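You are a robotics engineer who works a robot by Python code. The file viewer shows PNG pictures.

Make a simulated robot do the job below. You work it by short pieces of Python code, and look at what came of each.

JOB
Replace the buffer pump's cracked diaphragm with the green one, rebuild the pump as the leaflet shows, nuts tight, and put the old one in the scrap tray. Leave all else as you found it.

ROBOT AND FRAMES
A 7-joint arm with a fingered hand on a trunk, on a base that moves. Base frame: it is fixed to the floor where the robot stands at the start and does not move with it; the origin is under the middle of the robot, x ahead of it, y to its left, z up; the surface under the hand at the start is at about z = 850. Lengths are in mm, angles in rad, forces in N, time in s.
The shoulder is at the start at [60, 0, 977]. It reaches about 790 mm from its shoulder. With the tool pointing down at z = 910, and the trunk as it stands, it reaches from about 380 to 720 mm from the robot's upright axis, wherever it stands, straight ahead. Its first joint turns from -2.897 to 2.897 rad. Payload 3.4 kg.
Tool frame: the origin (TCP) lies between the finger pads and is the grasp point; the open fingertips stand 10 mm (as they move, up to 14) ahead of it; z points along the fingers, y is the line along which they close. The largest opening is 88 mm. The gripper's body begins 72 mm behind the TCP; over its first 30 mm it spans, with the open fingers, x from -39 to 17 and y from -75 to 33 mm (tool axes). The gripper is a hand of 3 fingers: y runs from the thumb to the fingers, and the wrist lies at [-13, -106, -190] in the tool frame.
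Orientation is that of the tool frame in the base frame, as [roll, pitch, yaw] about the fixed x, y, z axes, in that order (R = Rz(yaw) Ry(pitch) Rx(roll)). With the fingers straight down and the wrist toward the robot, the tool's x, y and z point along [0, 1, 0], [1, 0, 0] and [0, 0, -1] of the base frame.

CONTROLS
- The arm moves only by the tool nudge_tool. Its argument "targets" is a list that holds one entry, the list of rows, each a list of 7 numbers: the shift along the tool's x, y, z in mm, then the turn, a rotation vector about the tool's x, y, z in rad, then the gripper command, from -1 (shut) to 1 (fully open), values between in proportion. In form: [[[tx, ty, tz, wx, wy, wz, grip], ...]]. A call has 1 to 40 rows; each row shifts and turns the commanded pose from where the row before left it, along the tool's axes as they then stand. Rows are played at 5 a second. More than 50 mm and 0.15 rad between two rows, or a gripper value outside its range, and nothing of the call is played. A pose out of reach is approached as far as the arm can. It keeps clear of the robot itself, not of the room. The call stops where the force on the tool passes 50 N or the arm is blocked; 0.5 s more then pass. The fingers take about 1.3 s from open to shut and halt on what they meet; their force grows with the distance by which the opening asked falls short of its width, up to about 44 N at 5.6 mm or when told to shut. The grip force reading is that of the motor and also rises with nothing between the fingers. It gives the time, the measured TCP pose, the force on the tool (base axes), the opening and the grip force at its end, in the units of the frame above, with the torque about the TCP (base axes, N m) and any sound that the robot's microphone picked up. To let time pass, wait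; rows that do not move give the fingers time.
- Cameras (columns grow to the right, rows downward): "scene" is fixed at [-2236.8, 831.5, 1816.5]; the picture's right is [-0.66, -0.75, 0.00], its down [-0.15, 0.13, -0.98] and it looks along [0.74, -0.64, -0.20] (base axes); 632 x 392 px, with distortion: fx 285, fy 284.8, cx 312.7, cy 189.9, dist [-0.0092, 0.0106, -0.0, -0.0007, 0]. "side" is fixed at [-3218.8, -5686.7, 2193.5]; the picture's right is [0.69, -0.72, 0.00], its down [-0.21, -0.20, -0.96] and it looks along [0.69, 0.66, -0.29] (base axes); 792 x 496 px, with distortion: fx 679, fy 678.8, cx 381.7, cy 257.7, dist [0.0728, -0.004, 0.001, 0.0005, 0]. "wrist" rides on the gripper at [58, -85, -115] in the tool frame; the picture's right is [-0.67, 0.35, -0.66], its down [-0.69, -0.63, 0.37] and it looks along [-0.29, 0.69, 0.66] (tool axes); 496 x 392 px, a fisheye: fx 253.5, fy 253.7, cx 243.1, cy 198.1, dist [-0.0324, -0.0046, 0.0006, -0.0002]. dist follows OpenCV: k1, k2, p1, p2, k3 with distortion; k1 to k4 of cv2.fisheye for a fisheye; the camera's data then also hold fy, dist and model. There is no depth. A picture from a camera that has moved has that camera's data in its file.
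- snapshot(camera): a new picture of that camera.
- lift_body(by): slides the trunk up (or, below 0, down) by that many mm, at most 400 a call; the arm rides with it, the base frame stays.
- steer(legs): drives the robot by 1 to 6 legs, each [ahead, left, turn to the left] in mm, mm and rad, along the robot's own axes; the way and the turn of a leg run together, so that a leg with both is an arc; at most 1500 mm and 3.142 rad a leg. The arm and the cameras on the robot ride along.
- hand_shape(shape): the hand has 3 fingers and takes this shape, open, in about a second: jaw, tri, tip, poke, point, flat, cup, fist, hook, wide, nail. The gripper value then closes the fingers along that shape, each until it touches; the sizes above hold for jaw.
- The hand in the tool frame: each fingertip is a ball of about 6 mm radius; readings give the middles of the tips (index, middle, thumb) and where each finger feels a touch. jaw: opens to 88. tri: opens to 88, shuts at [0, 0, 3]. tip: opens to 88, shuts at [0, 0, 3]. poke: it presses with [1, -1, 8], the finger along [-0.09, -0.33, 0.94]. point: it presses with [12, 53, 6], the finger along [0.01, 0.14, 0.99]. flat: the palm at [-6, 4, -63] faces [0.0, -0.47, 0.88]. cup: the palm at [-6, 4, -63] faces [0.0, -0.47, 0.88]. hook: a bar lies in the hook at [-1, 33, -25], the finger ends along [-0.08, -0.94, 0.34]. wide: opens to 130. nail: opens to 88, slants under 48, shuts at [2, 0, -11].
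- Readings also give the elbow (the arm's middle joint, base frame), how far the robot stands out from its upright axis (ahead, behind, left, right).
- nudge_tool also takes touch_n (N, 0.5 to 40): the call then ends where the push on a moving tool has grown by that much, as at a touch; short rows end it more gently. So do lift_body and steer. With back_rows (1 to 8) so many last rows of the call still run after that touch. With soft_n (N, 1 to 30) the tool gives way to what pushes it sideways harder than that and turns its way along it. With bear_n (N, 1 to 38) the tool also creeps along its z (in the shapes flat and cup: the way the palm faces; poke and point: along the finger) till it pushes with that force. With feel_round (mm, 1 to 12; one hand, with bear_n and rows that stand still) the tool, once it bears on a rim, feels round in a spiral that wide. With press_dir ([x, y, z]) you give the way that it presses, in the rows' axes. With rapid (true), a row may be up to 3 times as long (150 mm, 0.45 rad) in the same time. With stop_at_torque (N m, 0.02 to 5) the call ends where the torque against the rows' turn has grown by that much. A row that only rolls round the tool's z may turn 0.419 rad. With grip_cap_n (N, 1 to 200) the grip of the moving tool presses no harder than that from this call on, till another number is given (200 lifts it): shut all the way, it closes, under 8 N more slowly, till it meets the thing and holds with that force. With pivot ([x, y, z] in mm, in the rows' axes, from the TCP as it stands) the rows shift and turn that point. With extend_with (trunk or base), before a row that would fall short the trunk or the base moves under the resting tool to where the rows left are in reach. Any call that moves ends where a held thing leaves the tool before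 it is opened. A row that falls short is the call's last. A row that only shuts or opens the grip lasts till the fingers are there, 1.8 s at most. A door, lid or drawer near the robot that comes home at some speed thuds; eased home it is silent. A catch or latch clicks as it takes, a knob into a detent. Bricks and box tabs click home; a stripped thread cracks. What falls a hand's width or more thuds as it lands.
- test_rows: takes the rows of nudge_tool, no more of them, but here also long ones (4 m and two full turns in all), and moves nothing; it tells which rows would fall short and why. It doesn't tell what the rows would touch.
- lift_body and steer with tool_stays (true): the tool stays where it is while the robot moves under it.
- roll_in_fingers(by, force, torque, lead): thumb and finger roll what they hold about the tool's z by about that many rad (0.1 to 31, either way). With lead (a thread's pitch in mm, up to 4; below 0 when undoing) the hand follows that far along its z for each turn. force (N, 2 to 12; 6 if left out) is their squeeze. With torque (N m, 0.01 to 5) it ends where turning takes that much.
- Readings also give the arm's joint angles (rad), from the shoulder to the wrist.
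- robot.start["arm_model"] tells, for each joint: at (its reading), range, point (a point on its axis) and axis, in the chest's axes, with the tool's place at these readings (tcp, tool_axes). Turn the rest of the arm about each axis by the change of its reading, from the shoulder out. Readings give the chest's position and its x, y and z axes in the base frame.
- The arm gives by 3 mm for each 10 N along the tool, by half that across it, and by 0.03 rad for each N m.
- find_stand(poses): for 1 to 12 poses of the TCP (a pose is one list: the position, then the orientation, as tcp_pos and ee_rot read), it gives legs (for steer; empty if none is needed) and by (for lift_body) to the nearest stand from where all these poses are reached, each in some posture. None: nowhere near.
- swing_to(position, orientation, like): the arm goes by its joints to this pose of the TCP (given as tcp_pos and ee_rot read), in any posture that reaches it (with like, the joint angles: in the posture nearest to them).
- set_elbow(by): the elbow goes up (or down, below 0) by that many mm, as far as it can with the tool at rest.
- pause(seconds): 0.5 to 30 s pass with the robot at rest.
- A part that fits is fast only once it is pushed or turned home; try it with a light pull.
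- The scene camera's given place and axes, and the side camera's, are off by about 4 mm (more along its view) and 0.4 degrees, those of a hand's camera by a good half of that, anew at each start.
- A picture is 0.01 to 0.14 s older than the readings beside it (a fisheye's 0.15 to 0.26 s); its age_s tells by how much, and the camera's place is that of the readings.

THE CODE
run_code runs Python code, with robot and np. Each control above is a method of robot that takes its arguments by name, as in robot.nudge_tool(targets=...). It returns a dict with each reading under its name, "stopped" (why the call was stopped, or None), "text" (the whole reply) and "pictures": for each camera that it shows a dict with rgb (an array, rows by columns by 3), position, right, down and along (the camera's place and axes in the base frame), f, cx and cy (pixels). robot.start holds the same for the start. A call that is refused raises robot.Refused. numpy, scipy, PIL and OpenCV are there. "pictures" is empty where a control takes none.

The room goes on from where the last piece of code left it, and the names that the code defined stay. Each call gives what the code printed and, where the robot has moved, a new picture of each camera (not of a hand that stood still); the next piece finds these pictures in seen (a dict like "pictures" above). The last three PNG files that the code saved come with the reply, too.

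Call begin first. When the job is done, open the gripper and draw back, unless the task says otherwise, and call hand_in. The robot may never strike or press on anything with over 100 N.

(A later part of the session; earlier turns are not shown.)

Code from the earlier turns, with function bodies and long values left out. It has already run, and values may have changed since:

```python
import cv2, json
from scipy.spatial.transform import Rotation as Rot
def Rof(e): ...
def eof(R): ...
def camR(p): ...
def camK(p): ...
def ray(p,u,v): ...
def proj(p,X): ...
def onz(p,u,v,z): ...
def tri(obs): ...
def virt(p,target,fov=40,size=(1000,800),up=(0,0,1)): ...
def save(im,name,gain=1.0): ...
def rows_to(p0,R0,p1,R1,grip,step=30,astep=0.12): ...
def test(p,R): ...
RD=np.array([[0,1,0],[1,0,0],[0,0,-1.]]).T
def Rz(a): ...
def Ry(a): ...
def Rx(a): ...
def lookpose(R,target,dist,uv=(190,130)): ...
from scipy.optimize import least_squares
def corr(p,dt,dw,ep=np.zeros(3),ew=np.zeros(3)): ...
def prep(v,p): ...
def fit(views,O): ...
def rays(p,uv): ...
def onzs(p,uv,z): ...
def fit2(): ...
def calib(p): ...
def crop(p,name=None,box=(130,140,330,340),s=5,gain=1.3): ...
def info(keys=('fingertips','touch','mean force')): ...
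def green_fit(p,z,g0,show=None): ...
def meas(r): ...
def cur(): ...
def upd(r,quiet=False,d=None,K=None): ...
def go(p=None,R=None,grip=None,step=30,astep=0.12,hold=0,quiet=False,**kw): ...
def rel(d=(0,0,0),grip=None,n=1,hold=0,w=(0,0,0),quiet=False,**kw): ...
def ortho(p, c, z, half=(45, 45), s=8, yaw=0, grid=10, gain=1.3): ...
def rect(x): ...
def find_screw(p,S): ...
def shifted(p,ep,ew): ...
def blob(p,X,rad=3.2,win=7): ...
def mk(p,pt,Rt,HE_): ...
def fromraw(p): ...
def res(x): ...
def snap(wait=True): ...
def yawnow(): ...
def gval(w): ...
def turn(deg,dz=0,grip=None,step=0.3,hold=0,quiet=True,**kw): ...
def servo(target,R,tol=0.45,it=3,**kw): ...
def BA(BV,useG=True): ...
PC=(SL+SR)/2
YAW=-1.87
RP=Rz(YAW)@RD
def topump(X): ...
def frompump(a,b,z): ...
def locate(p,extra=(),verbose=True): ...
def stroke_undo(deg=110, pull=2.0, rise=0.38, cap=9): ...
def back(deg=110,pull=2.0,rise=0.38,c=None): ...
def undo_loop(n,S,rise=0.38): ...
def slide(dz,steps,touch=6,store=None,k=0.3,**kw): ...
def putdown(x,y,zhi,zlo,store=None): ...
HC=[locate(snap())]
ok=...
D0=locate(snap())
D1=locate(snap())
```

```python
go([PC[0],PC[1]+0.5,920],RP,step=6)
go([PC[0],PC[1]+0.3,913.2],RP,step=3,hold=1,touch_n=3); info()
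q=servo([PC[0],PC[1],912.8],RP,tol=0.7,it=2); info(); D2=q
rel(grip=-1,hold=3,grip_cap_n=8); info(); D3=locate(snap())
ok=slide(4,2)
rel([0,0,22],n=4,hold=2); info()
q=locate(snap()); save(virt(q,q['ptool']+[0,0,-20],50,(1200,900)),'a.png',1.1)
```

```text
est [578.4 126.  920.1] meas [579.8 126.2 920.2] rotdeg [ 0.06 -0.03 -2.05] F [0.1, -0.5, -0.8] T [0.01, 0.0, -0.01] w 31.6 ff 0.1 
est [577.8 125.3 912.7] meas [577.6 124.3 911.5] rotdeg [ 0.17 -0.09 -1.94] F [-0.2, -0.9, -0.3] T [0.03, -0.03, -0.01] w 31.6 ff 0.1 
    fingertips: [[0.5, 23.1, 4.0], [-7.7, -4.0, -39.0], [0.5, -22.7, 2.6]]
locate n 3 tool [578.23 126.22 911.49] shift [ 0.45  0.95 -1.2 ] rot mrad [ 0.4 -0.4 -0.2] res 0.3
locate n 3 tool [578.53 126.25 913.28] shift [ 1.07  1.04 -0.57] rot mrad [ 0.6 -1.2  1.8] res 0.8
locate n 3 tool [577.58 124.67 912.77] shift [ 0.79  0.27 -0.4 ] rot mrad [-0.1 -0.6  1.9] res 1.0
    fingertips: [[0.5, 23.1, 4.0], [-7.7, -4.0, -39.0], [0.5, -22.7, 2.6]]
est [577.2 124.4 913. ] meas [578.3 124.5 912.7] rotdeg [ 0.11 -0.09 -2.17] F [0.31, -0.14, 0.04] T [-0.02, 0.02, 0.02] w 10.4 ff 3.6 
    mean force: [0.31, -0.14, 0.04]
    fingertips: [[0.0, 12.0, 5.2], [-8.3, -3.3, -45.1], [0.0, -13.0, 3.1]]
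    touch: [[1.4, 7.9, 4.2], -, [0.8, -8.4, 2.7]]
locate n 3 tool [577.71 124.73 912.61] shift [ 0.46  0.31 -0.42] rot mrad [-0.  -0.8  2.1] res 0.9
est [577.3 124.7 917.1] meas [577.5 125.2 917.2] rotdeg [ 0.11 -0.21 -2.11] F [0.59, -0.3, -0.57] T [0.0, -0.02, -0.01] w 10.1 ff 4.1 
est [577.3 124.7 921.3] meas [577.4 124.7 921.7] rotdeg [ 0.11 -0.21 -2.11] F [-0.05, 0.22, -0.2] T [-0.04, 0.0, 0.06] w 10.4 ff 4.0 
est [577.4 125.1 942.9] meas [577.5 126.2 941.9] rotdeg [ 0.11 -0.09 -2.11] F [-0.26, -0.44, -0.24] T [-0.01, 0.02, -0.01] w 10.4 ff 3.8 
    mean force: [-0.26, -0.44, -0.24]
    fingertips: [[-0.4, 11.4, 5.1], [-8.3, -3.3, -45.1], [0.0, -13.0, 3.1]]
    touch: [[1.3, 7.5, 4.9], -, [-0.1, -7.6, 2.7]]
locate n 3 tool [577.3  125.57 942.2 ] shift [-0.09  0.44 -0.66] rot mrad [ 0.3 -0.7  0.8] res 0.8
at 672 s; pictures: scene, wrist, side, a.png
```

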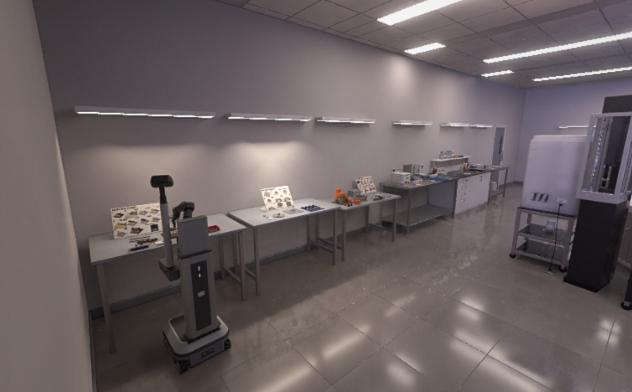

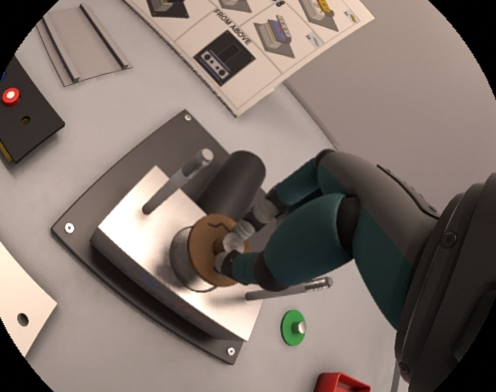

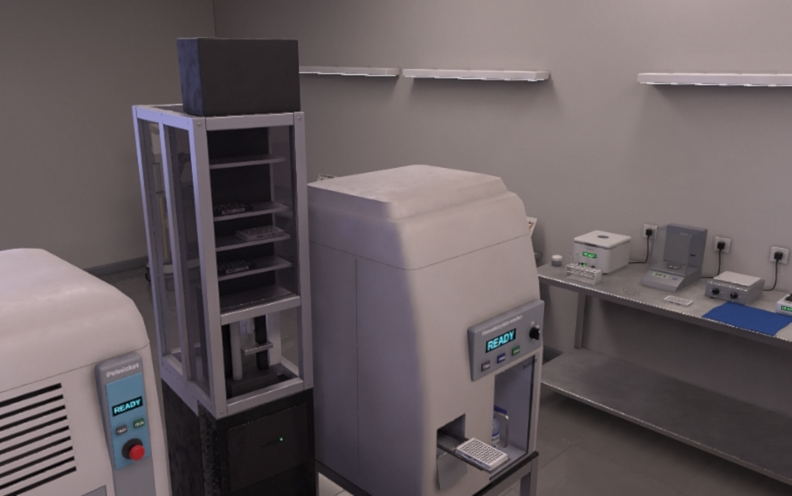

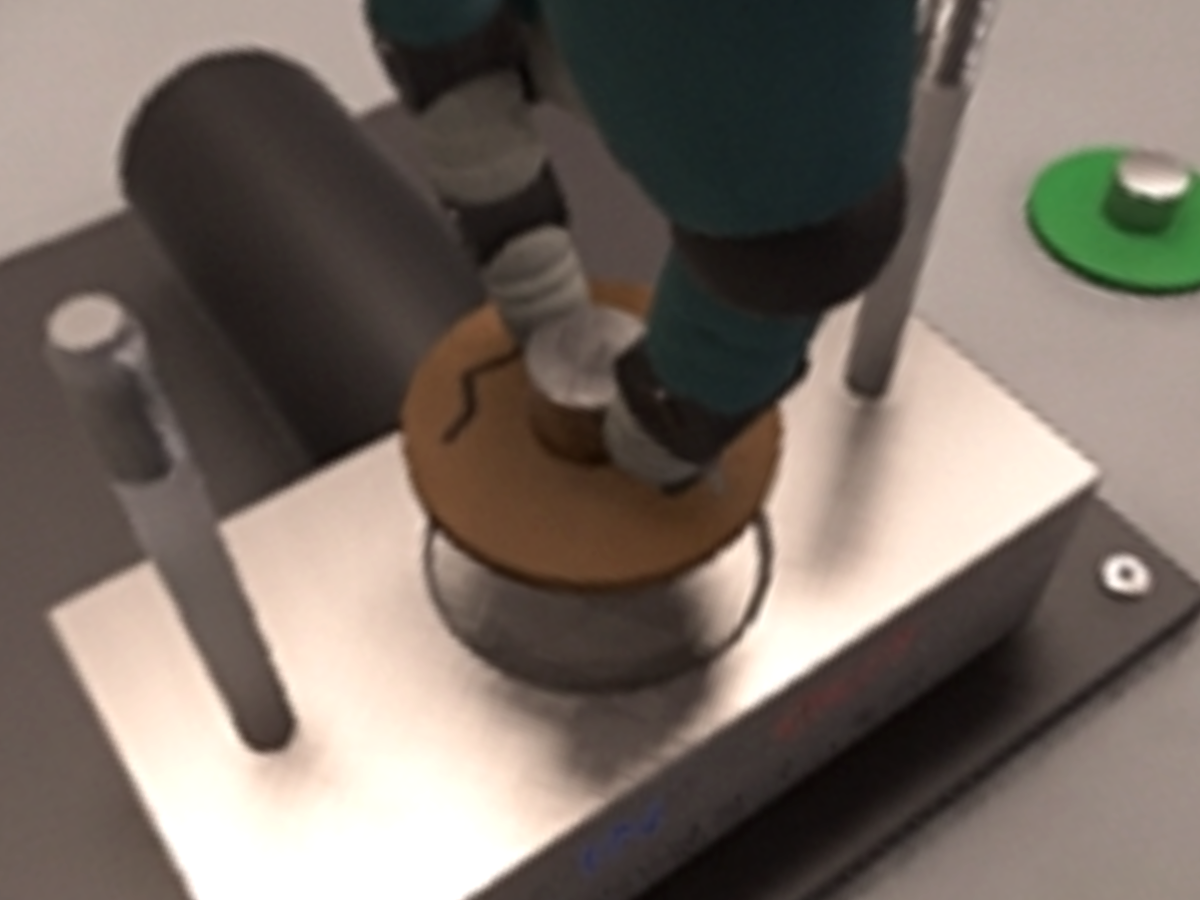

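```python
go([PC[0],PC[1],1010],RP,step=12)
go([465,100,1005],RD,step=15)
go([465,100,876],RD,step=15); info()
go([465,100,862],RD,step=1.2,touch_n=1.5)
rel(grip=gval(33),hold=1)
rel([0,0,40],n=4,hold=1); OLD=snap()
save(ortho(OLD,[465,100],866,(35,35),10,grid=5),'a.png')
go([465,100,1010],RD)
go([600,-50,1010],RD)
go([600,-50,905],RD,step=20,hold=1)
p=snap(); gg,fr=green_fit(p,854,[600,-50],'b.png'); print(gg,fr, blob(p,np.array([gg[0],gg[1],866.]),rad=8,win=16))
```

```text
est [ 578.4  125.  1010.4] meas [ 578.9  124.7 1010.7] rotdeg [-0.23  0.09 -1.54] F [-0.1, 0.0, 0.1] T [0.02, 0.0, 0.03] w 10.4 ff 3.2 
est [ 465.3  100.4 1004.9] meas [ 465.5  100.7 1004.8] rotdeg [-0.29  0.03 -0.05] F [-0.3, 0.1, 0.9] T [-0.01, 0.0, 0.01] w 9.2 ff 3.0 
est [464.1 101.  876.1] meas [463.4 101.8 876.2] rotdeg [ 0.17 -0.26  0.07] F [-0.8, 0.3, -0.5] T [-0.03, 0.0, 0.02] w 9.2 ff 3.4 
    fingertips: [[1.1, 10.3, 3.7], [-8.3, -3.3, -45.1], [0.0, -13.0, 3.1]]
    touch: [[1.9, 7.6, 3.6], -, [0.9, -7.8, 2.8]]
est [465.8 100.2 868.1] meas [465.8 100.2 868.1] rotdeg [ 0.06 -0.26  0.07] F [-0.7, 0.2, 0.3] T [-0.02, -0.01, 0.03] w 9.2 ff 3.7 STOP stopped in row 10: the force on the tool changed by as much as was asked; the commanded po
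est [465.9 100.1 868. ] meas [466.  100.  867.9] rotdeg [ 0.06 -0.26  0.07] F [-0.15, 0.04, 0.25] T [0.02, 0.0, 0.01] w 30.9 ff 0.1 
est [465.5  99.8 907.5] meas [464.5  99.1 906.3] rotdeg [-0.06  0.44  0.01] F [0.4, 0.0, 0.8] T [0.02, 0.01, 0.03] w 30.9 ff 0.0 
est [ 464.7  100.1 1009.6] meas [ 464.4  100.2 1009.3] rotdeg [ 0.23 -0.21  0.01] F [0.2, -0.5, 0.5] T [-0.02, -0.03, 0.02] w 30.9 ff 0.0 
est [ 600.4  -50.4 1010.1] meas [ 600.7  -50.8 1010.2] rotdeg [ 0.34 -0.09  0.13] F [0.4, -0.3, 0.2] T [-0.02, -0.02, -0.05] w 30.9 ff 0.0 
est [600.2 -50.5 904.4] meas [600.4 -50.9 904. ] rotdeg [-0.06  0.32 -0.05] F [0.3, -0.9, 0.3] T [-0.04, -0.03, 0.01] w 30.9 ff 0.1 
[601.611 -47.278  24.07 ] 0.8661670235546038 (array([601.361, -47.653, 866.   ]), np.float32(0.71191776))
at 690 s; pictures: scene, wrist, side, a.png, b.png
```

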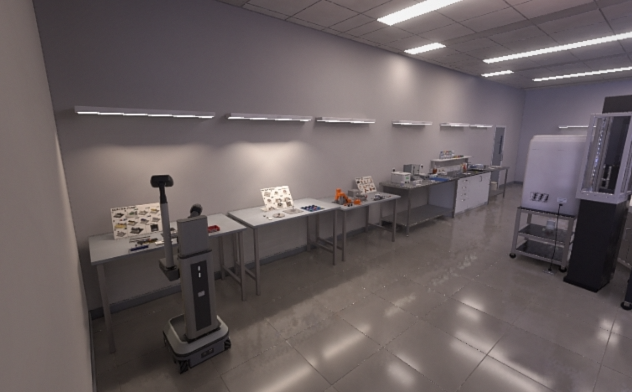

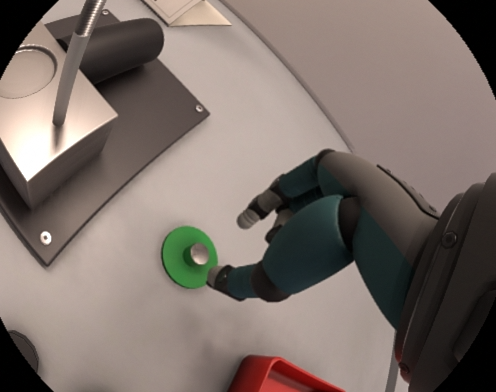

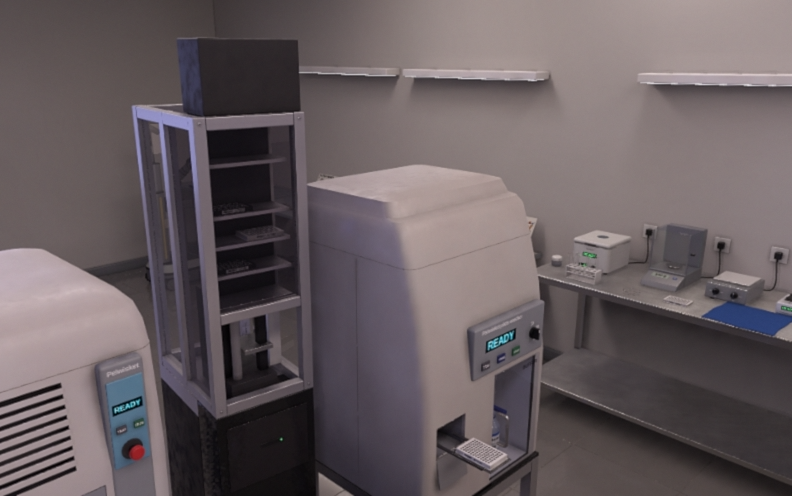

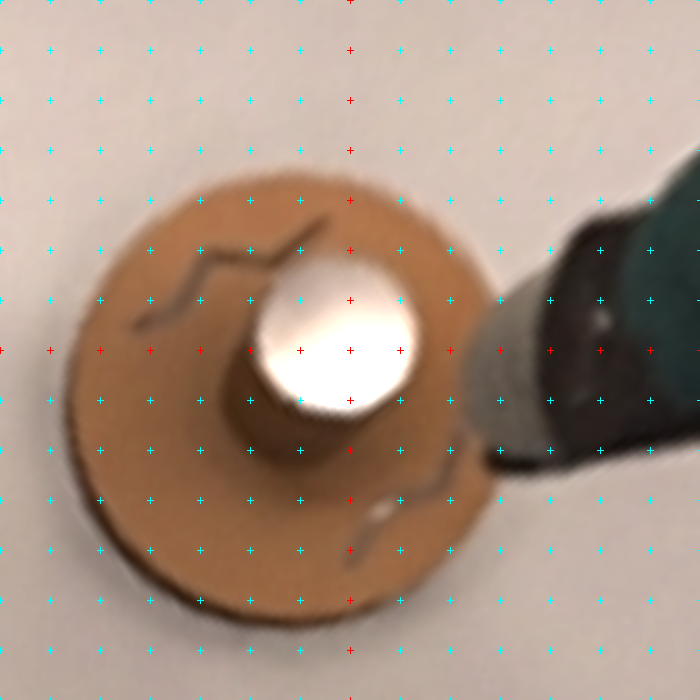

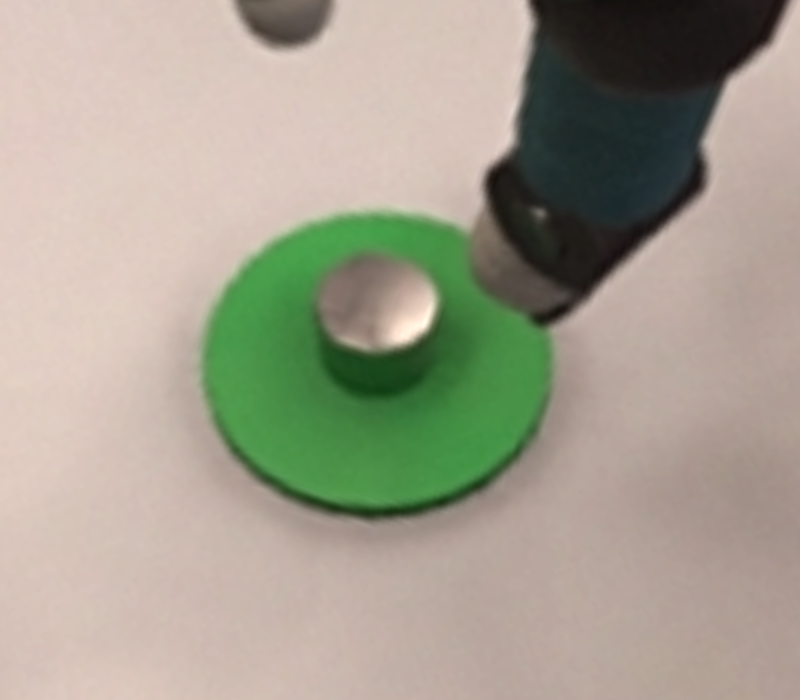

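```python
go([gg[0],gg[1],875],RD,step=8)
p=snap(); gg,fr=green_fit(p,854,gg); print(gg,fr)
go([gg[0],gg[1],866],RD,step=3,hold=2); info()
rel(grip=-1,hold=3,grip_cap_n=9); info()
p=snap(); g1,fr=green_fit(p,854,gg); print('in hand on the table',g1[:2]-p['ptool'][:2],g1[2],p['ptool'])
rel([0,0,30],n=5,hold=1)
go([600,-50,1010],RD,step=15)
go([PC[0],PC[1],1010],RP,step=15)
go([PC[0],PC[1],925],RP,step=12,hold=1); info()
q=locate(snap())
for dz in (11,12,13):
    g2,fr=green_fit(q,q['ptool'][2]-dz,q['ptool']); print(dz,g2[:2]-q['ptool'][:2],g2[2],fr)
save(virt(q,q['ptool']+[0,0,-15],45,(1100,900)),'a.png',1.1)
```

```text
est [601.5 -47.3 874.5] meas [601.3 -47.2 873.4] rotdeg [-0.46 -0.21  0.13] F [-0.3, 0.5, 0.5] T [-0.01, 0.02, -0.05] w 30.9 ff 0.0 
[601.772 -47.016  24.092] 0.5472088215024121
est [601.5 -47.5 865.9] meas [600.9 -48.6 865.7] rotdeg [-0.06  0.15  0.07] F [0.4, -0.16, -0.04] T [0.0, 0.01, -0.02] w 30.9 ff 0.1 
    mean force: [0.4, -0.16, -0.04]
    fingertips: [[1.4, 22.2, 3.4], [-8.0, -3.1, -40.2], [-0.2, -22.3, 3.5]]
est [601.3 -47.8 865.8] meas [600.9 -48.6 865.6] rotdeg [-0.06  0.15  0.07] F [0.12, 0.06, 0.07] T [0.02, 0.0, -0.03] w 10.9 ff 9.0 
    mean force: [0.12, 0.06, 0.07]
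    fingertips: [[0.8, 9.8, 2.7], [-7.2, -2.5, -45.8], [0.4, -12.8, 2.2]]
    touch: [[1.1, 6.3, 3.1], -, [-0.1, -8.7, 2.6]]
in hand on the table [-0.85   1.289] 24.036242140243722 [601.327 -47.824 865.817]
est [601.3 -48.1 895.9] meas [601.1 -48.8 896.2] rotdeg [-0.06  0.15  0.07] F [-0.5, -0.1, -0.4] T [-0.02, 0.01, 0.04] w 11.2 ff 9.2 
est [ 599.   -50.2 1010.7] meas [ 598.2  -50.4 1011.3] rotdeg [ 0.34 -0.26 -0.5 ] F [0.3, -0.1, -0.2] T [0.04, -0.01, 0.03] w 11.2 ff 9.2 
est [ 576.4  126.5 1009.8] meas [ 575.3  127.4 1009.7] rotdeg [-0.23  0.09 -1.54] F [0.6, -0.2, -0.9] T [0.01, 0.03, 0.0] w 11.2 ff 9.0 
est [578.3 125.8 924.8] meas [578.7 126.1 924.6] rotdeg [-0.23 -0.03 -2.05] F [1.3, 0.0, 0.1] T [0.02, 0.03, -0.02] w 11.2 ff 9.5 
    fingertips: [[0.3, 10.6, 2.1], [-7.0, -1.8, -49.6], [1.2, -13.0, 1.4]]
    touch: [[0.6, 5.6, 3.0], -, [1.1, -8.4, 2.0]]
locate n 3 tool [579.17 126.64 924.87] shift [0.85 0.86 0.09] rot mrad [ 0.3 -0.5  1.4] res 0.7
11 [-2.288  2.637] 23.396435873324698 0.5322299651567944
12 [-1.643  2.142] 23.574998113830375 0.5283347863993025
13 [-0.987  1.668] 23.769393147299827 0.5272255834053586
at 704 s; pictures: scene, wrist, side, a.png
```

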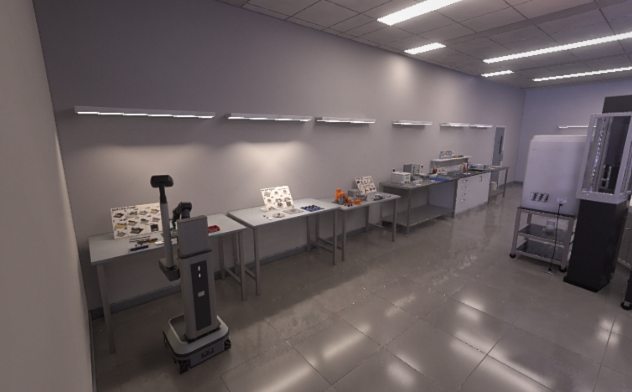

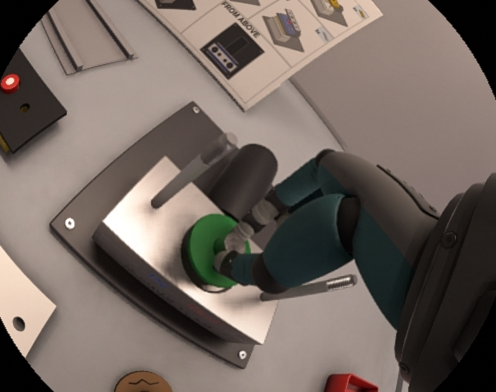

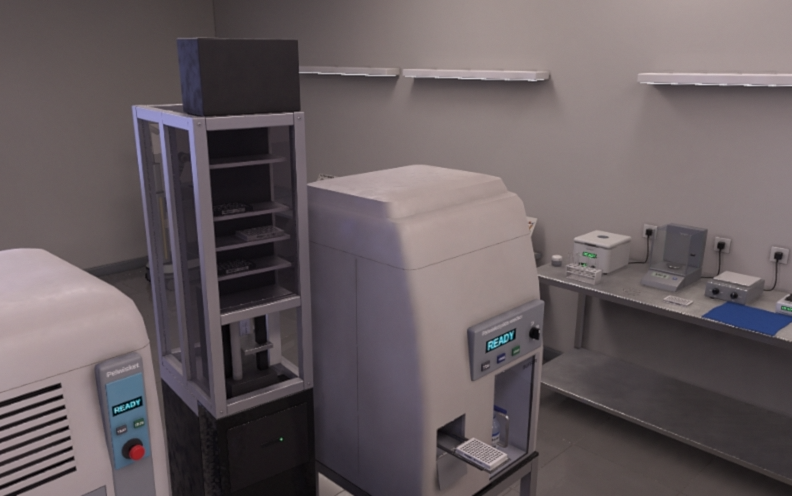

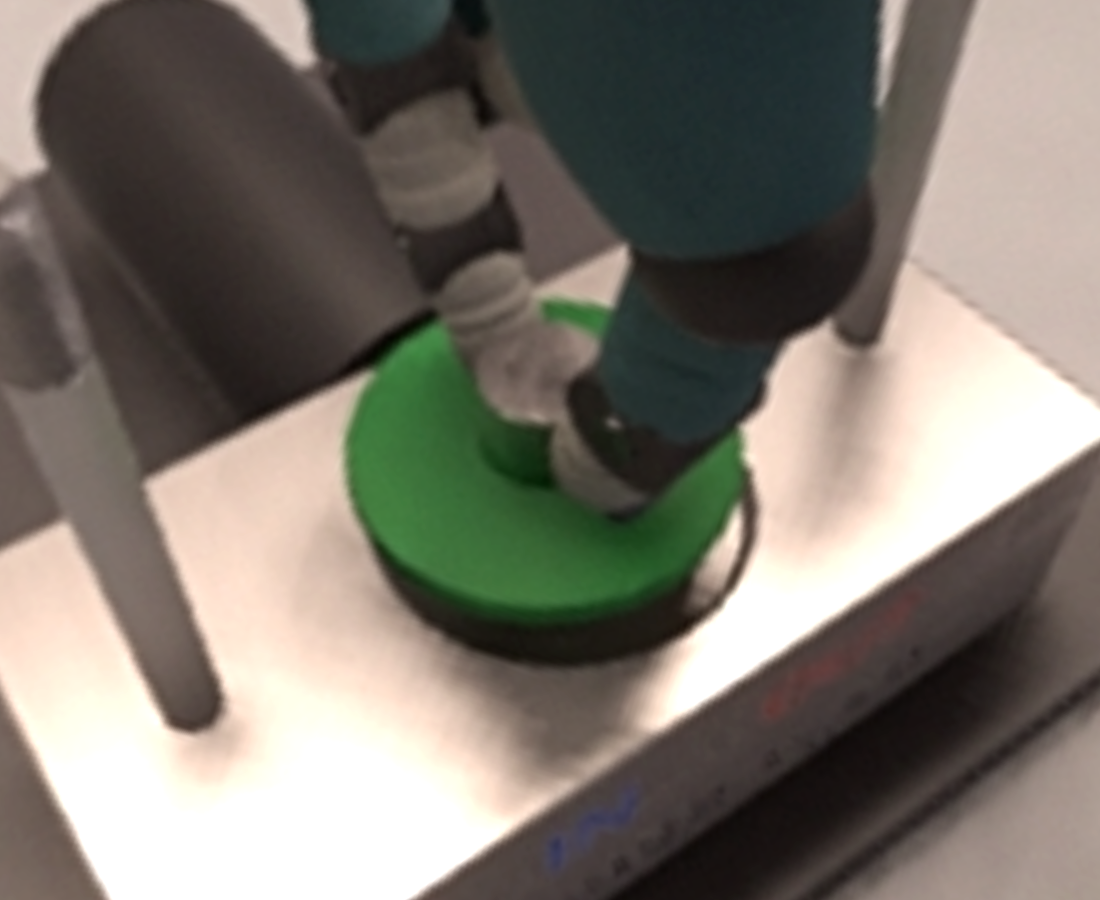

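```python
tg=np.array([PC[0]+1.2,PC[1]-1.2,920])
q=servo(tg,RP,tol=0.5)
g2,fr=green_fit(q,q['ptool'][2]-12.5,q['ptool']); print(g2[:2]-PC[:2],g2[2])
r=rel([0,0,-9],n=10,touch_n=1.5); r=rel(hold=3); info()
q=locate(snap()); g2,fr=green_fit(q,900.5,q['ptool']); print(g2[:2]-PC[:2],g2[2])
save(np.hstack([virt(q,q['ptool']+[0,0,-12],35,(720,720))['rgb'],ortho(q,PC,900.5,(40,40),9,yaw=YAW,grid=5,gain=1)]),'a.png',1.2)
```

```text
locate n 3 tool [579.19 126.64 924.9 ] shift [0.88 0.86 0.12] rot mrad [ 0.2 -0.5  1.4] res 0.6
locate n 3 tool [579.12 124.13 919.56] shift [ 0.82  0.63 -0.36] rot mrad [ 0.2 -0.6  0.9] res 0.6
[0.53  0.125] 24.08687841508011
est [578.5 123.4 910.9] meas [578.9 123.  911. ] rotdeg [-0.23 -0.03 -2.05] F [1.1, 0.8, -0.2] T [0.01, -0.01, 0.0] w 11.1 ff 8.6 
est [578.6 123.2 911. ] meas [578.8 122.9 911. ] rotdeg [-0.23 -0.03 -2.05] F [0.09, 0.75, 0.28] T [0.01, 0.01, 0.0] w 11.1 ff 8.8 
    mean force: [0.09, 0.75, 0.28]
    fingertips: [[0.3, 10.6, 2.1], [-7.0, -1.8, -49.6], [0.5, -13.6, 2.3]]
    touch: [[-0.8, 7.0, 2.9], -, [0.0, -8.7, 1.5]]
locate n 3 tool [578.69 123.11 910.6 ] shift [ 0.11 -0.11 -0.36] rot mrad [ 0.  -0.5  0.7] res 0.7
[-0.078 -0.503] 23.736675678839063
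at 709 s; pictures: scene, wrist, side, a.png
```

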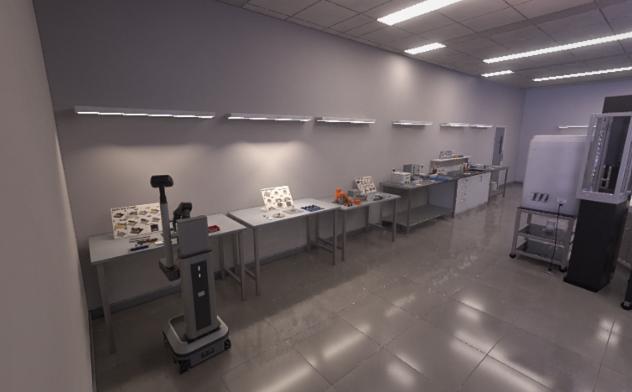

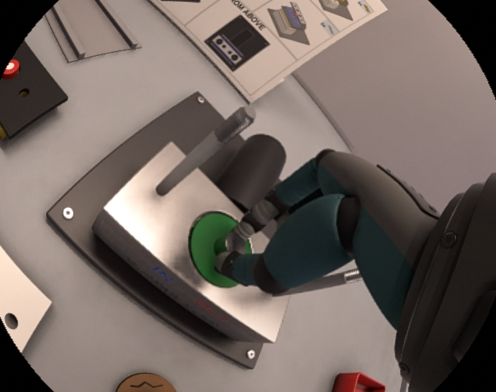

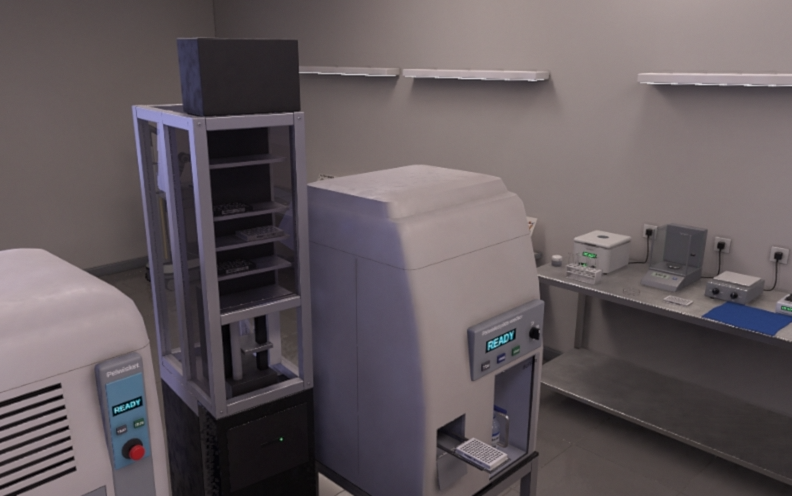

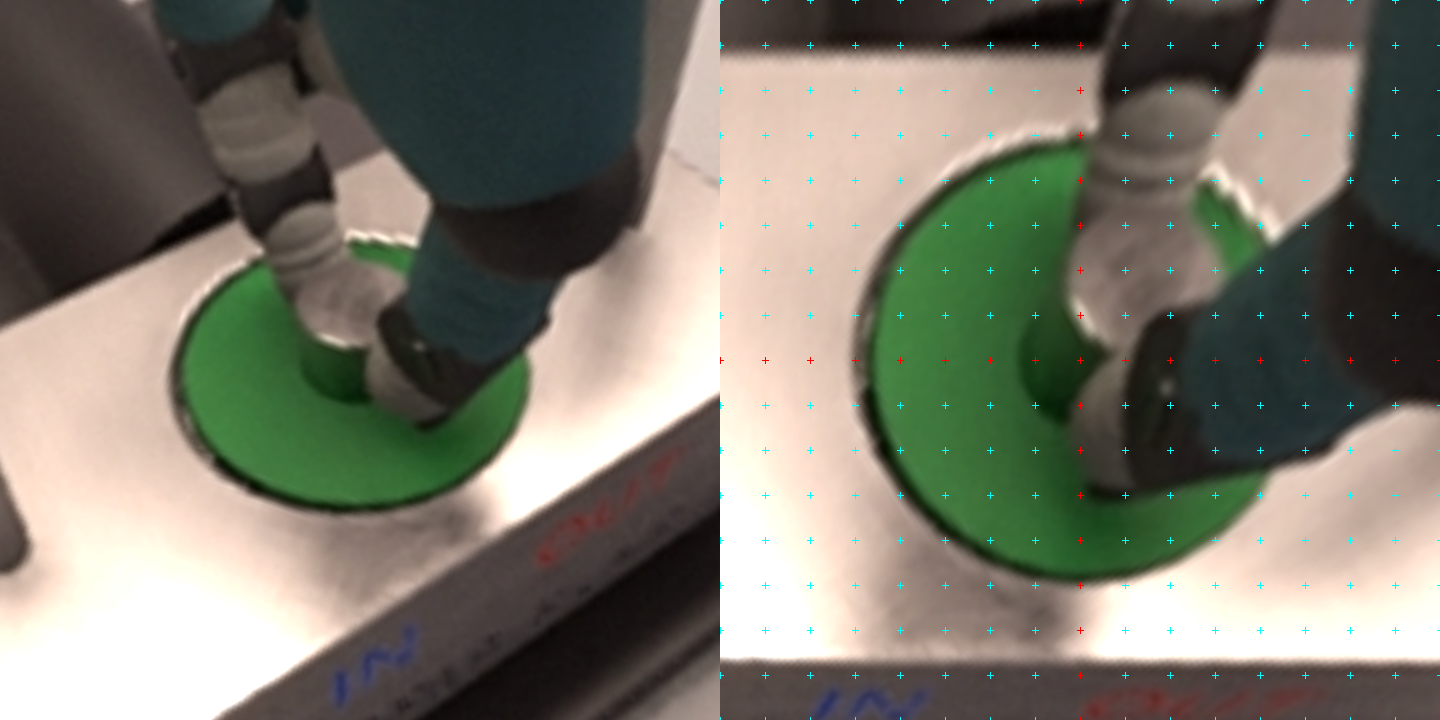

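```python
rel([0,0.5,0],quiet=True)
for i in range(4):
    r=rel([0,0,-0.7],hold=3); info(('touch',))
    if r['mean force'][2]>2.5: break
rel([0,0,1],hold=1,quiet=True)
rel(grip=gval(33),hold=1)
go([PC[0],PC[1],945],RP,step=8,hold=1); E1=locate(snap())
go([PC[0],PC[1],1005],RP,step=15,hold=1); E0=locate(snap())
save(np.vstack([np.hstack([ortho(q,PC,900.5,(35,35),9,yaw=YAW,grid=5,gain=1.2) for q in qs]) for qs in ((D1,E1),(D0,E0))]),'a.png')
```

```text
est [578.7 123.4 910.5] meas [578.7 123.3 910.9] rotdeg [-0.23 -0.03 -2.05] F [0.9, 0.14, 0.05] T [-0.03, 0.02, -0.01] w 11.1 ff 8.9 
    touch: [[-0.2, 7.2, 3.2], -, [0.3, -9.3, 2.5]]
est [578.8 123.4 910.1] meas [579.1 123.4 910.8] rotdeg [-0.23 -0.03 -2.05] F [-0.89, 0.36, 1.9] T [-0.01, 0.01, 0.0] w 11.1 ff 8.6 
    touch: [[-0.3, 7.2, 2.4], -, [-0.8, -8.7, 2.2]]
est [578.9 123.4 909.7] meas [579.2 123.4 910.6] rotdeg [-0.23 -0.03 -2.05] F [-1.12, 1.13, 2.81] T [0.0, 0.04, 0.02] w 11.1 ff 8.7 
    touch: [[-0.2, 7.5, 3.7], -, [-0.4, -9.2, 1.3]]
est [579.  123.4 910.6] meas [579.1 123.5 910.4] rotdeg [-0.23 -0.03 -2.05] F [-0.44, 0.11, 1.22] T [0.04, 0.0, -0.01] w 32.1 ff 0.0 
est [577.3 125.7 944.6] meas [576.1 126.4 943.8] rotdeg [ 0.57  0.02 -2.05] F [0.1, -0.1, -0.1] T [-0.02, -0.02, -0.03] w 32.9 ff 0.2 
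locate n 3 tool [576.82 125.53 943.97] shift [-0.51 -0.17 -0.67] rot mrad [-0.1 -0.1  0.7] res 0.6
est [ 577.5  125.6 1005.3] meas [ 577.3  125.8 1005.5] rotdeg [-0.23 -0.09 -1.48] F [-0.3, 0.2, -0.2] T [-0.02, 0.0, 0.02] w 32.9 ff 0.1 
locate n 4 tool [ 577.22  125.96 1004.85] shift [-0.33  0.34 -0.43] rot mrad [ 0.1 -0.3 -0.6] res 0.5
at 719 s; pictures: scene, wrist, side, a.png
```

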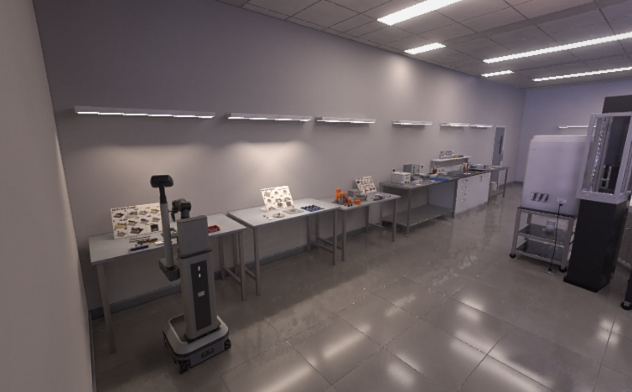

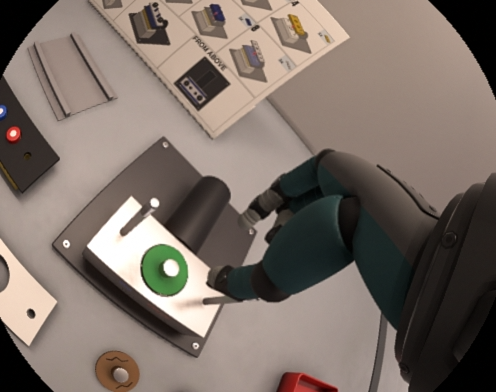

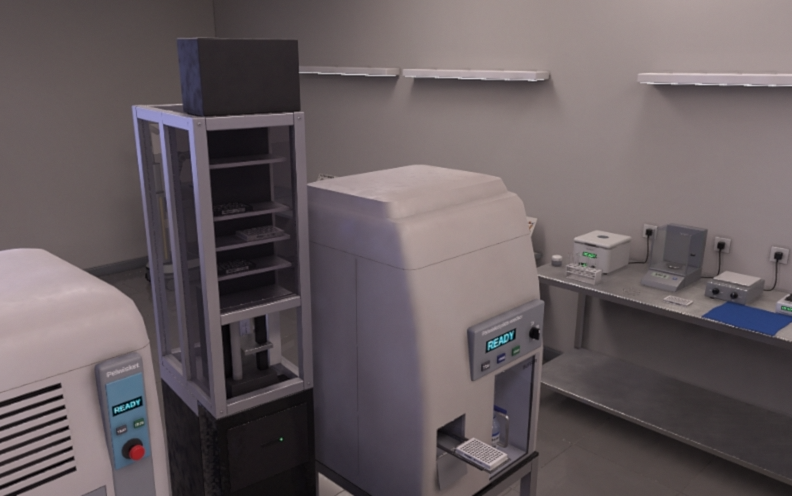

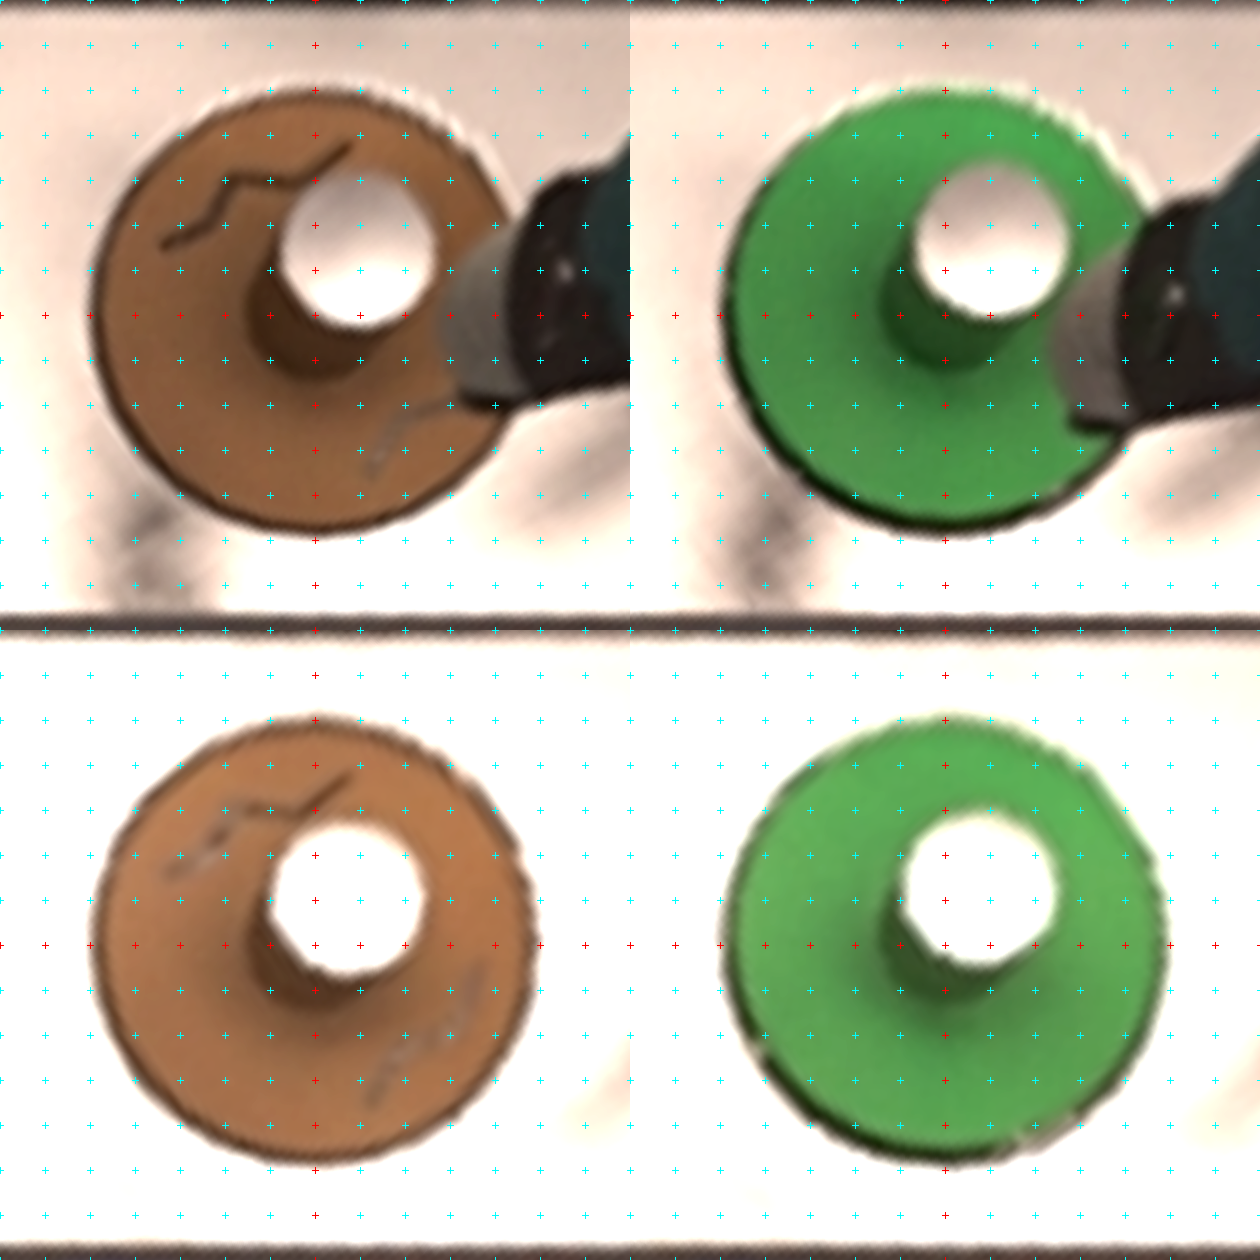

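```python
go([470,80,1005],RP)
go([475,70,915],Ry(-15)@RD,hold=1); q=locate(snap())
save(virt(q,[PC[0],PC[1],903],30,(1200,700)),'a.png',1.3)
go([465,100,960],RP)
upd(robot.hand_shape(shape='tri'),True)
go([466.2,255,960],RP,grip=gval(76))
go([466.2,255,900],RP,step=15,hold=1); q=snap()
save(ortho(q,[466.2,255],866,(45,80),8,yaw=YAW,gain=1.0),'b.png')
```

```text
est [ 468.4   80.6 1004.3] meas [ 467.    81.  1003.8] rotdeg [-0.06 -0.15 -2.05] F [-0.7, -0.7, 0.2] T [0.0, 0.0, -0.03] w 32.9 ff 0.1 
est [475.3  69.8 914.2] meas [475.5  69.7 913.6] rotdeg [  0.04 -14.7   -0.17] F [0.3, 0.4, 0.5] T [0.03, 0.02, 0.02] w 32.9 ff 0.0 
locate n 2 tool [476.92  69.39 914.7 ] shift [ 1.65 -0.44  0.47] rot mrad [-0.7 -0.2  0.3] res 0.6
est [465.2  99.4 960.8] meas [465.3  99.  961.4] rotdeg [-0.   -0.15 -1.71] F [-0.5, -0.7, 0.6] T [-0.03, 0.0, -0.01] w 32.9 ff 0.0 
est [465.4 256.  960.1] meas [464.8 256.9 960.2] rotdeg [-0.06 -0.15 -1.71] F [0.9, 0.3, 0.9] T [-0.03, 0.01, 0.0] w 76.1 ff 0.1 
est [466.8 255.1 899.7] meas [467.2 255.1 899.4] rotdeg [-0.34  0.1  -2.05] F [0.5, 0.4, 0.3] T [-0.02, -0.01, 0.01] w 76.1 ff 0.1
at 728 s; pictures: scene, wrist, side, a.png, b.png
```

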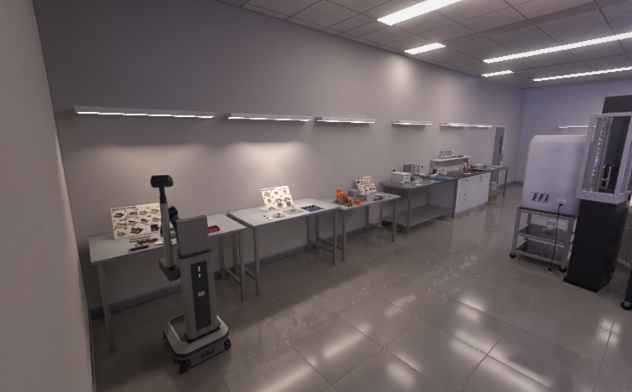

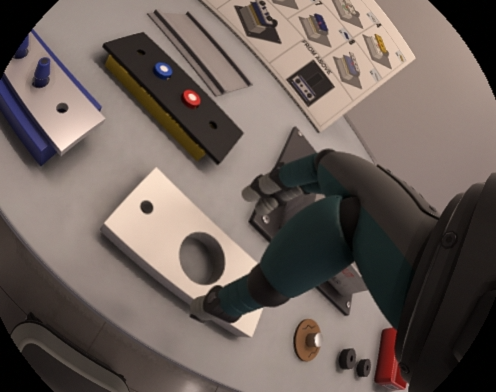

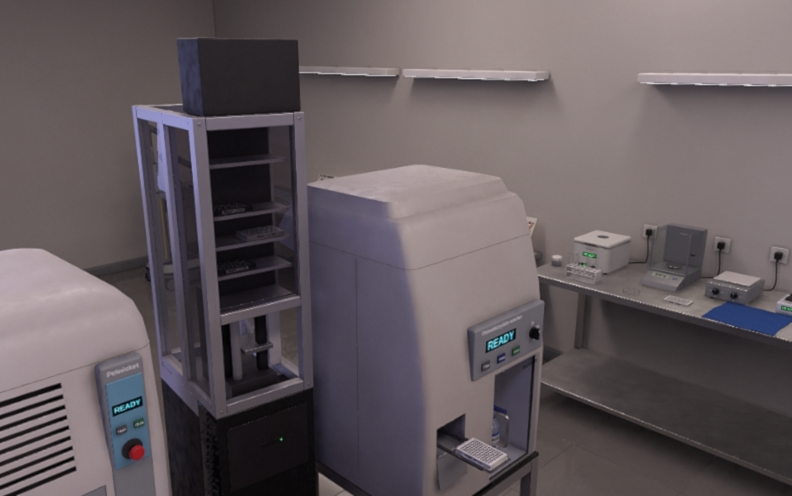

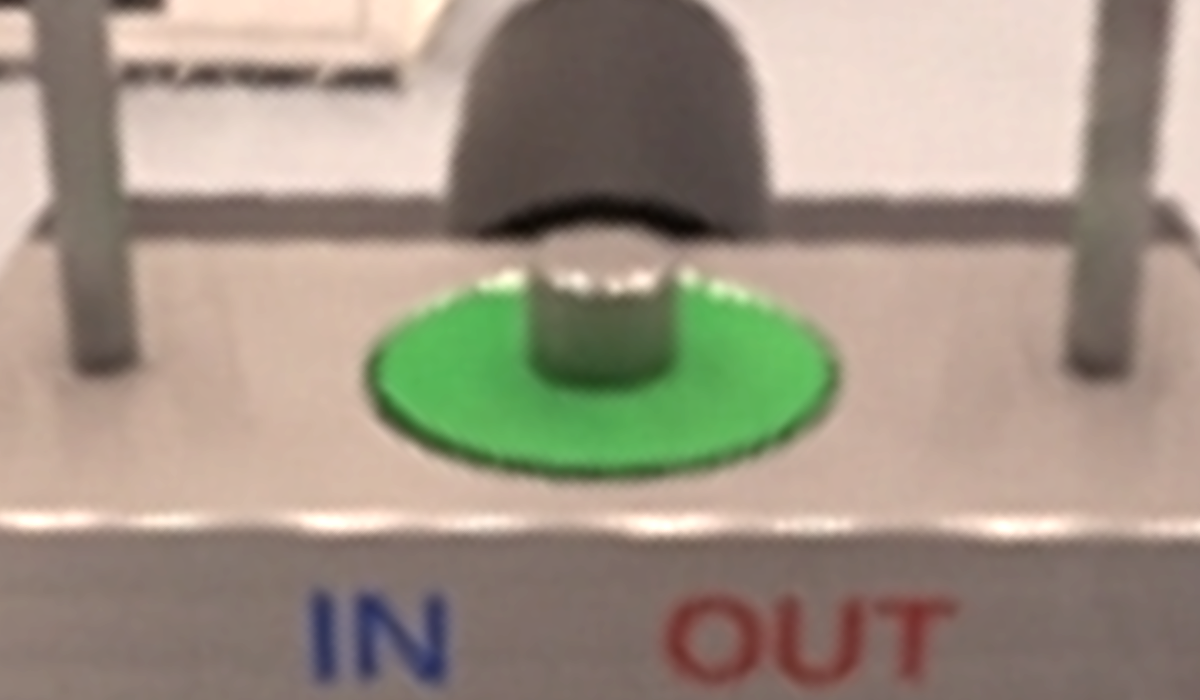

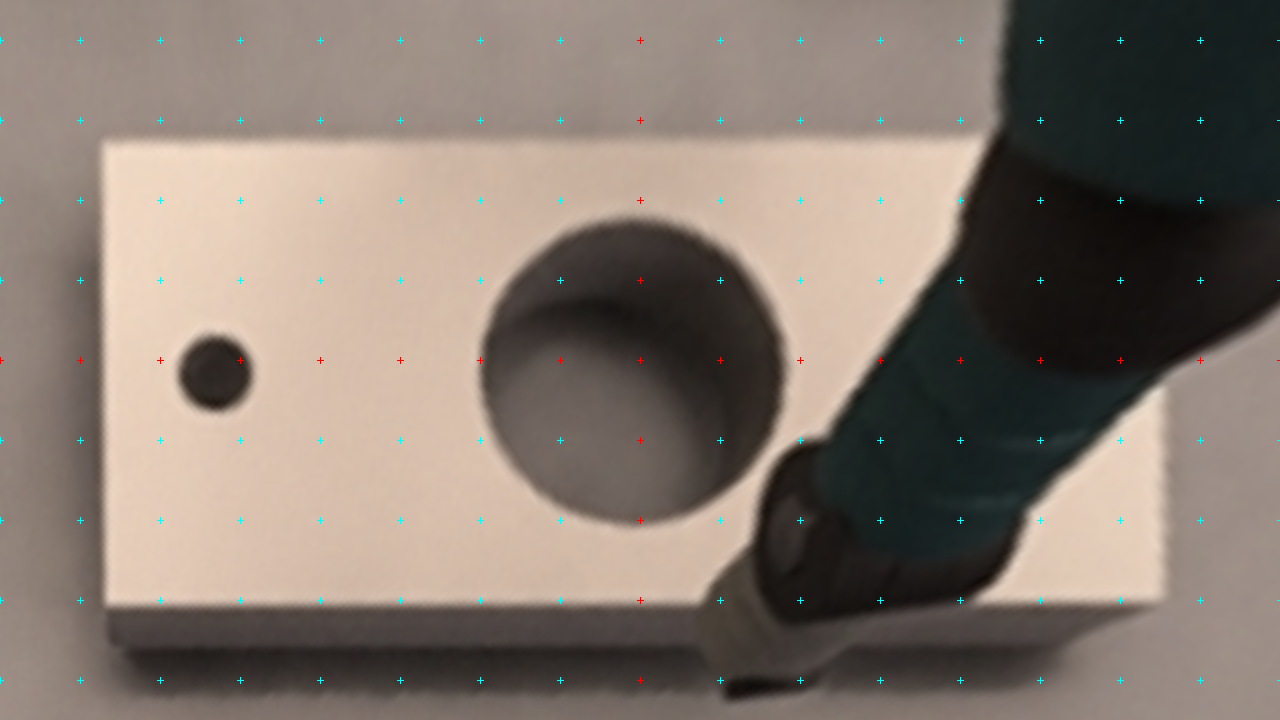

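```python
from scipy.ndimage import map_coordinates, gaussian_filter
def seg(p0,p1,step=2.5):
    p0=np.array(p0,float);p1=np.array(p1,float);n=max(2,int(np.linalg.norm(p1-p0)/step)); t=(np.arange(n)+.5)/n
    return np.hstack([p0+t[:,None]*(p1-p0),np.tile((p1-p0)/np.linalg.norm(p1-p0),(n,1))])
def circ(c,r,a0=0,a1=360,step=1.5):
    n=max(4,int(np.radians(a1-a0)*r/step)); t=np.radians(a0+(np.arange(n)+.5)/n*(a1-a0))
    return np.stack([c[0]+r*np.cos(t),c[1]+r*np.sin(t),c[2]+0*t,-np.sin(t),np.cos(t),0*t],1)
def edgefit(q,M,t0,R0,iters=(4,2.5,1.5,1.2),prior=(3,0.05),show=None,minc=2.0):
    im=gaussian_filter(np.sqrt(q['rgb'].astype(float))*16,(0.5,0.5,0)); t=np.array(t0,float); R=R0.copy()
    for W in iters:
        X=M[:,:3]@R.T+t; uv=proj(q,X); tg=proj(q,X+0.3*M[:,3:]@R.T)-uv; tg/=np.linalg.norm(tg,axis=1)[:,None]; nn=np.stack([-tg[:,1],tg[:,0]],1)
        s=np.arange(-W-.5,W+.51,0.1); prof=0
        for k in (-0.8,0,0.8):
            P=uv[:,None,:]+s[None,:,None]*nn[:,None,:]+k*tg[:,None,:]
            prof=prof+np.stack([map_coordinates(im[...,c],[P[...,1],P[...,0]],order=3,prefilter=False) for c in range(3)],-1)/3
        g=np.linalg.norm(prof[:,10:]-prof[:,:-10],axis=-1); j=g.argmax(1); off=s[5:-5][j]; ok=(g.max(1)>minc)&(j>0)&(j<g.shape[1]-1)
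        tgt=uv+off[:,None]*nn
        def res(x):
            Rr=Rot.from_rotvec(x[3:]).as_matrix()@R0; d=((proj(q,M[ok,:3]@Rr.T+t0+x[:3])-tgt[ok])*nn[ok]).sum(1)/0.3
            return np.r_[d,x[:3]/prior[0],x[3:]/prior[1]]
        f=least_squares(res,np.r_[t-t0,Rot.from_matrix(R@R0.T).as_rotvec()],loss='cauchy',f_scale=1.2,x_scale=[1,1,1,.01,.01,.01])
        t=t0+f.x[:3]; R=Rot.from_rotvec(f.x[3:]).as_matrix()@R0
    rr=f.fun[:-6]*0.3
    if show is not None:
        v=virt(q,t+R@[0,5,-5],72,(1200,800)); I=np.clip(v['rgb']*1.3,0,255).astype(np.uint8)
        for u in proj(v,M[:,:3]@R.T+t): cv2.circle(I,(int(u[0]),int(u[1])),1,(0,255,255),-1)
        show.append(I)
    return t,R,(round(float(np.median(np.abs(rr))),2),int((np.abs(rr)<0.5).sum()),len(M))
def rep(t,R,zb):
    # hole centres at the plate's underside, against the studs, in the pump frame
    L=topump(t+R@[0,52,zb])-[0,52,0]; Rr=topump(t+R@[0,-52,zb])-[0,-52,0]
    e=Rot.from_matrix(Rz(YAW).T@R).as_rotvec(degrees=True)
    return 'L %s R %s rot %s'%(L.round(2),Rr.round(2),e.round(2))
MW=np.vstack([seg([-28,66,0],[28,66,0]),seg([-29,14,0],[-29,65,0]),seg([-29,-65,0],[-29,-32,0]),seg([29,22,0],[29,65,0]),seg([-28,-66,0],[-3,-66,0]),
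   circ([0,52,0],4.8),circ([0,0,0],19,0,200),seg([-29,16,-16],[-29,64,-16]),seg([-29,-64,-16],[-29,-26,-16])])
sh=[]
for i,q in enumerate(HC):
    t,R,qq=edgefit(q,MW,q['ptool']+[0,0,1.3],Rz(YAW),show=sh if i in (len(HC)-2,) else None)
    print(q['n'],q['ptool'].round(1),rep(t,R,-16),qq,'inhand',(t-q['ptool']).round(2))
save(sh[0],'a.png')
```

```text
3 [577.4 124.8 914.9] L [  0.    -0.4  900.24] R [  0.08  -0.4  900.37] rot [-0.07 -0.46  0.04] (0.13, 150, 180) inhand [0.35 0.21 1.44]
3 [577.9 124.8 918.6] L [  0.32  -0.35 903.59] R [  0.02  -0.34 904.59] rot [-0.55 -0.24 -0.16] (0.1, 155, 180) inhand [0.05 0.37 1.45]
4 [578.2 125.1 922.8] L [  0.44   0.03 907.94] R [  0.22   0.03 908.82] rot [-0.49 -0.13 -0.12] (0.1, 148, 180) inhand [-0.05  0.44  1.6 ]
4 [578.1 125.  931.2] L [ -0.38  -0.56 915.55] R [  1.13  -0.53 917.72] rot [-1.19 -0.19  0.83] (0.19, 138, 180) inhand [0.09 0.13 1.47]
4 [577.8 124.6 941.1] L [ -0.26  -0.59 925.57] R [  0.5   -0.57 927.4 ] rot [-1.01 -0.25  0.42] (0.12, 148, 180) inhand [0.1  0.44 1.39]
4 [577.5 125.3 948.3] L [  0.08   0.63 934.6 ] R [ -0.25   0.66 931.99] rot [ 1.44  0.02 -0.18] (0.19, 161, 180) inhand [0.29 0.3  0.98]
4 [577.3 125.6 958.3] L [  0.06   0.57 943.92] R [ -0.09   0.59 942.04] rot [ 1.03 -0.23 -0.08] (0.2, 156, 180) inhand [0.45 0.1  0.72]
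4 [578.1 125.  966.4] L [  0.56   0.23 952.39] R [  0.5    0.26 950.24] rot [ 1.19  0.04 -0.03] (0.11, 156, 180) inhand [0.29 0.24 0.87]
3 [577.6 124.5 975. ] L [ -0.06  -0.29 961.14] R [ -0.02  -0.27 958.92] rot [1.22 0.17 0.03] (0.11, 154, 180) inhand [0.21 0.28 0.99]
3 [577.7 124.4 984.2] L [ -0.34  -0.25 970.  ] R [  0.3   -0.23 968.12] rot [1.04 0.44 0.35] (0.21, 144, 180) inhand [0.2  0.47 0.85]
3 [578.  125.2 993.2] L [  0.03   0.52 978.83] R [  0.57   0.53 977.21] rot [0.89 0.24 0.3 ] (0.11, 147, 180) inhand [0.25 0.48 0.81]
3 [ 577.9  125.  1011.6] L [  1.14   0.6  997.02] R [ -1.06   0.63 995.65] rot [ 0.76  0.37 -1.21] (0.1, 142, 180) inhand [0.13 0.8  0.72]
at 728 s; pictures: a.png
```

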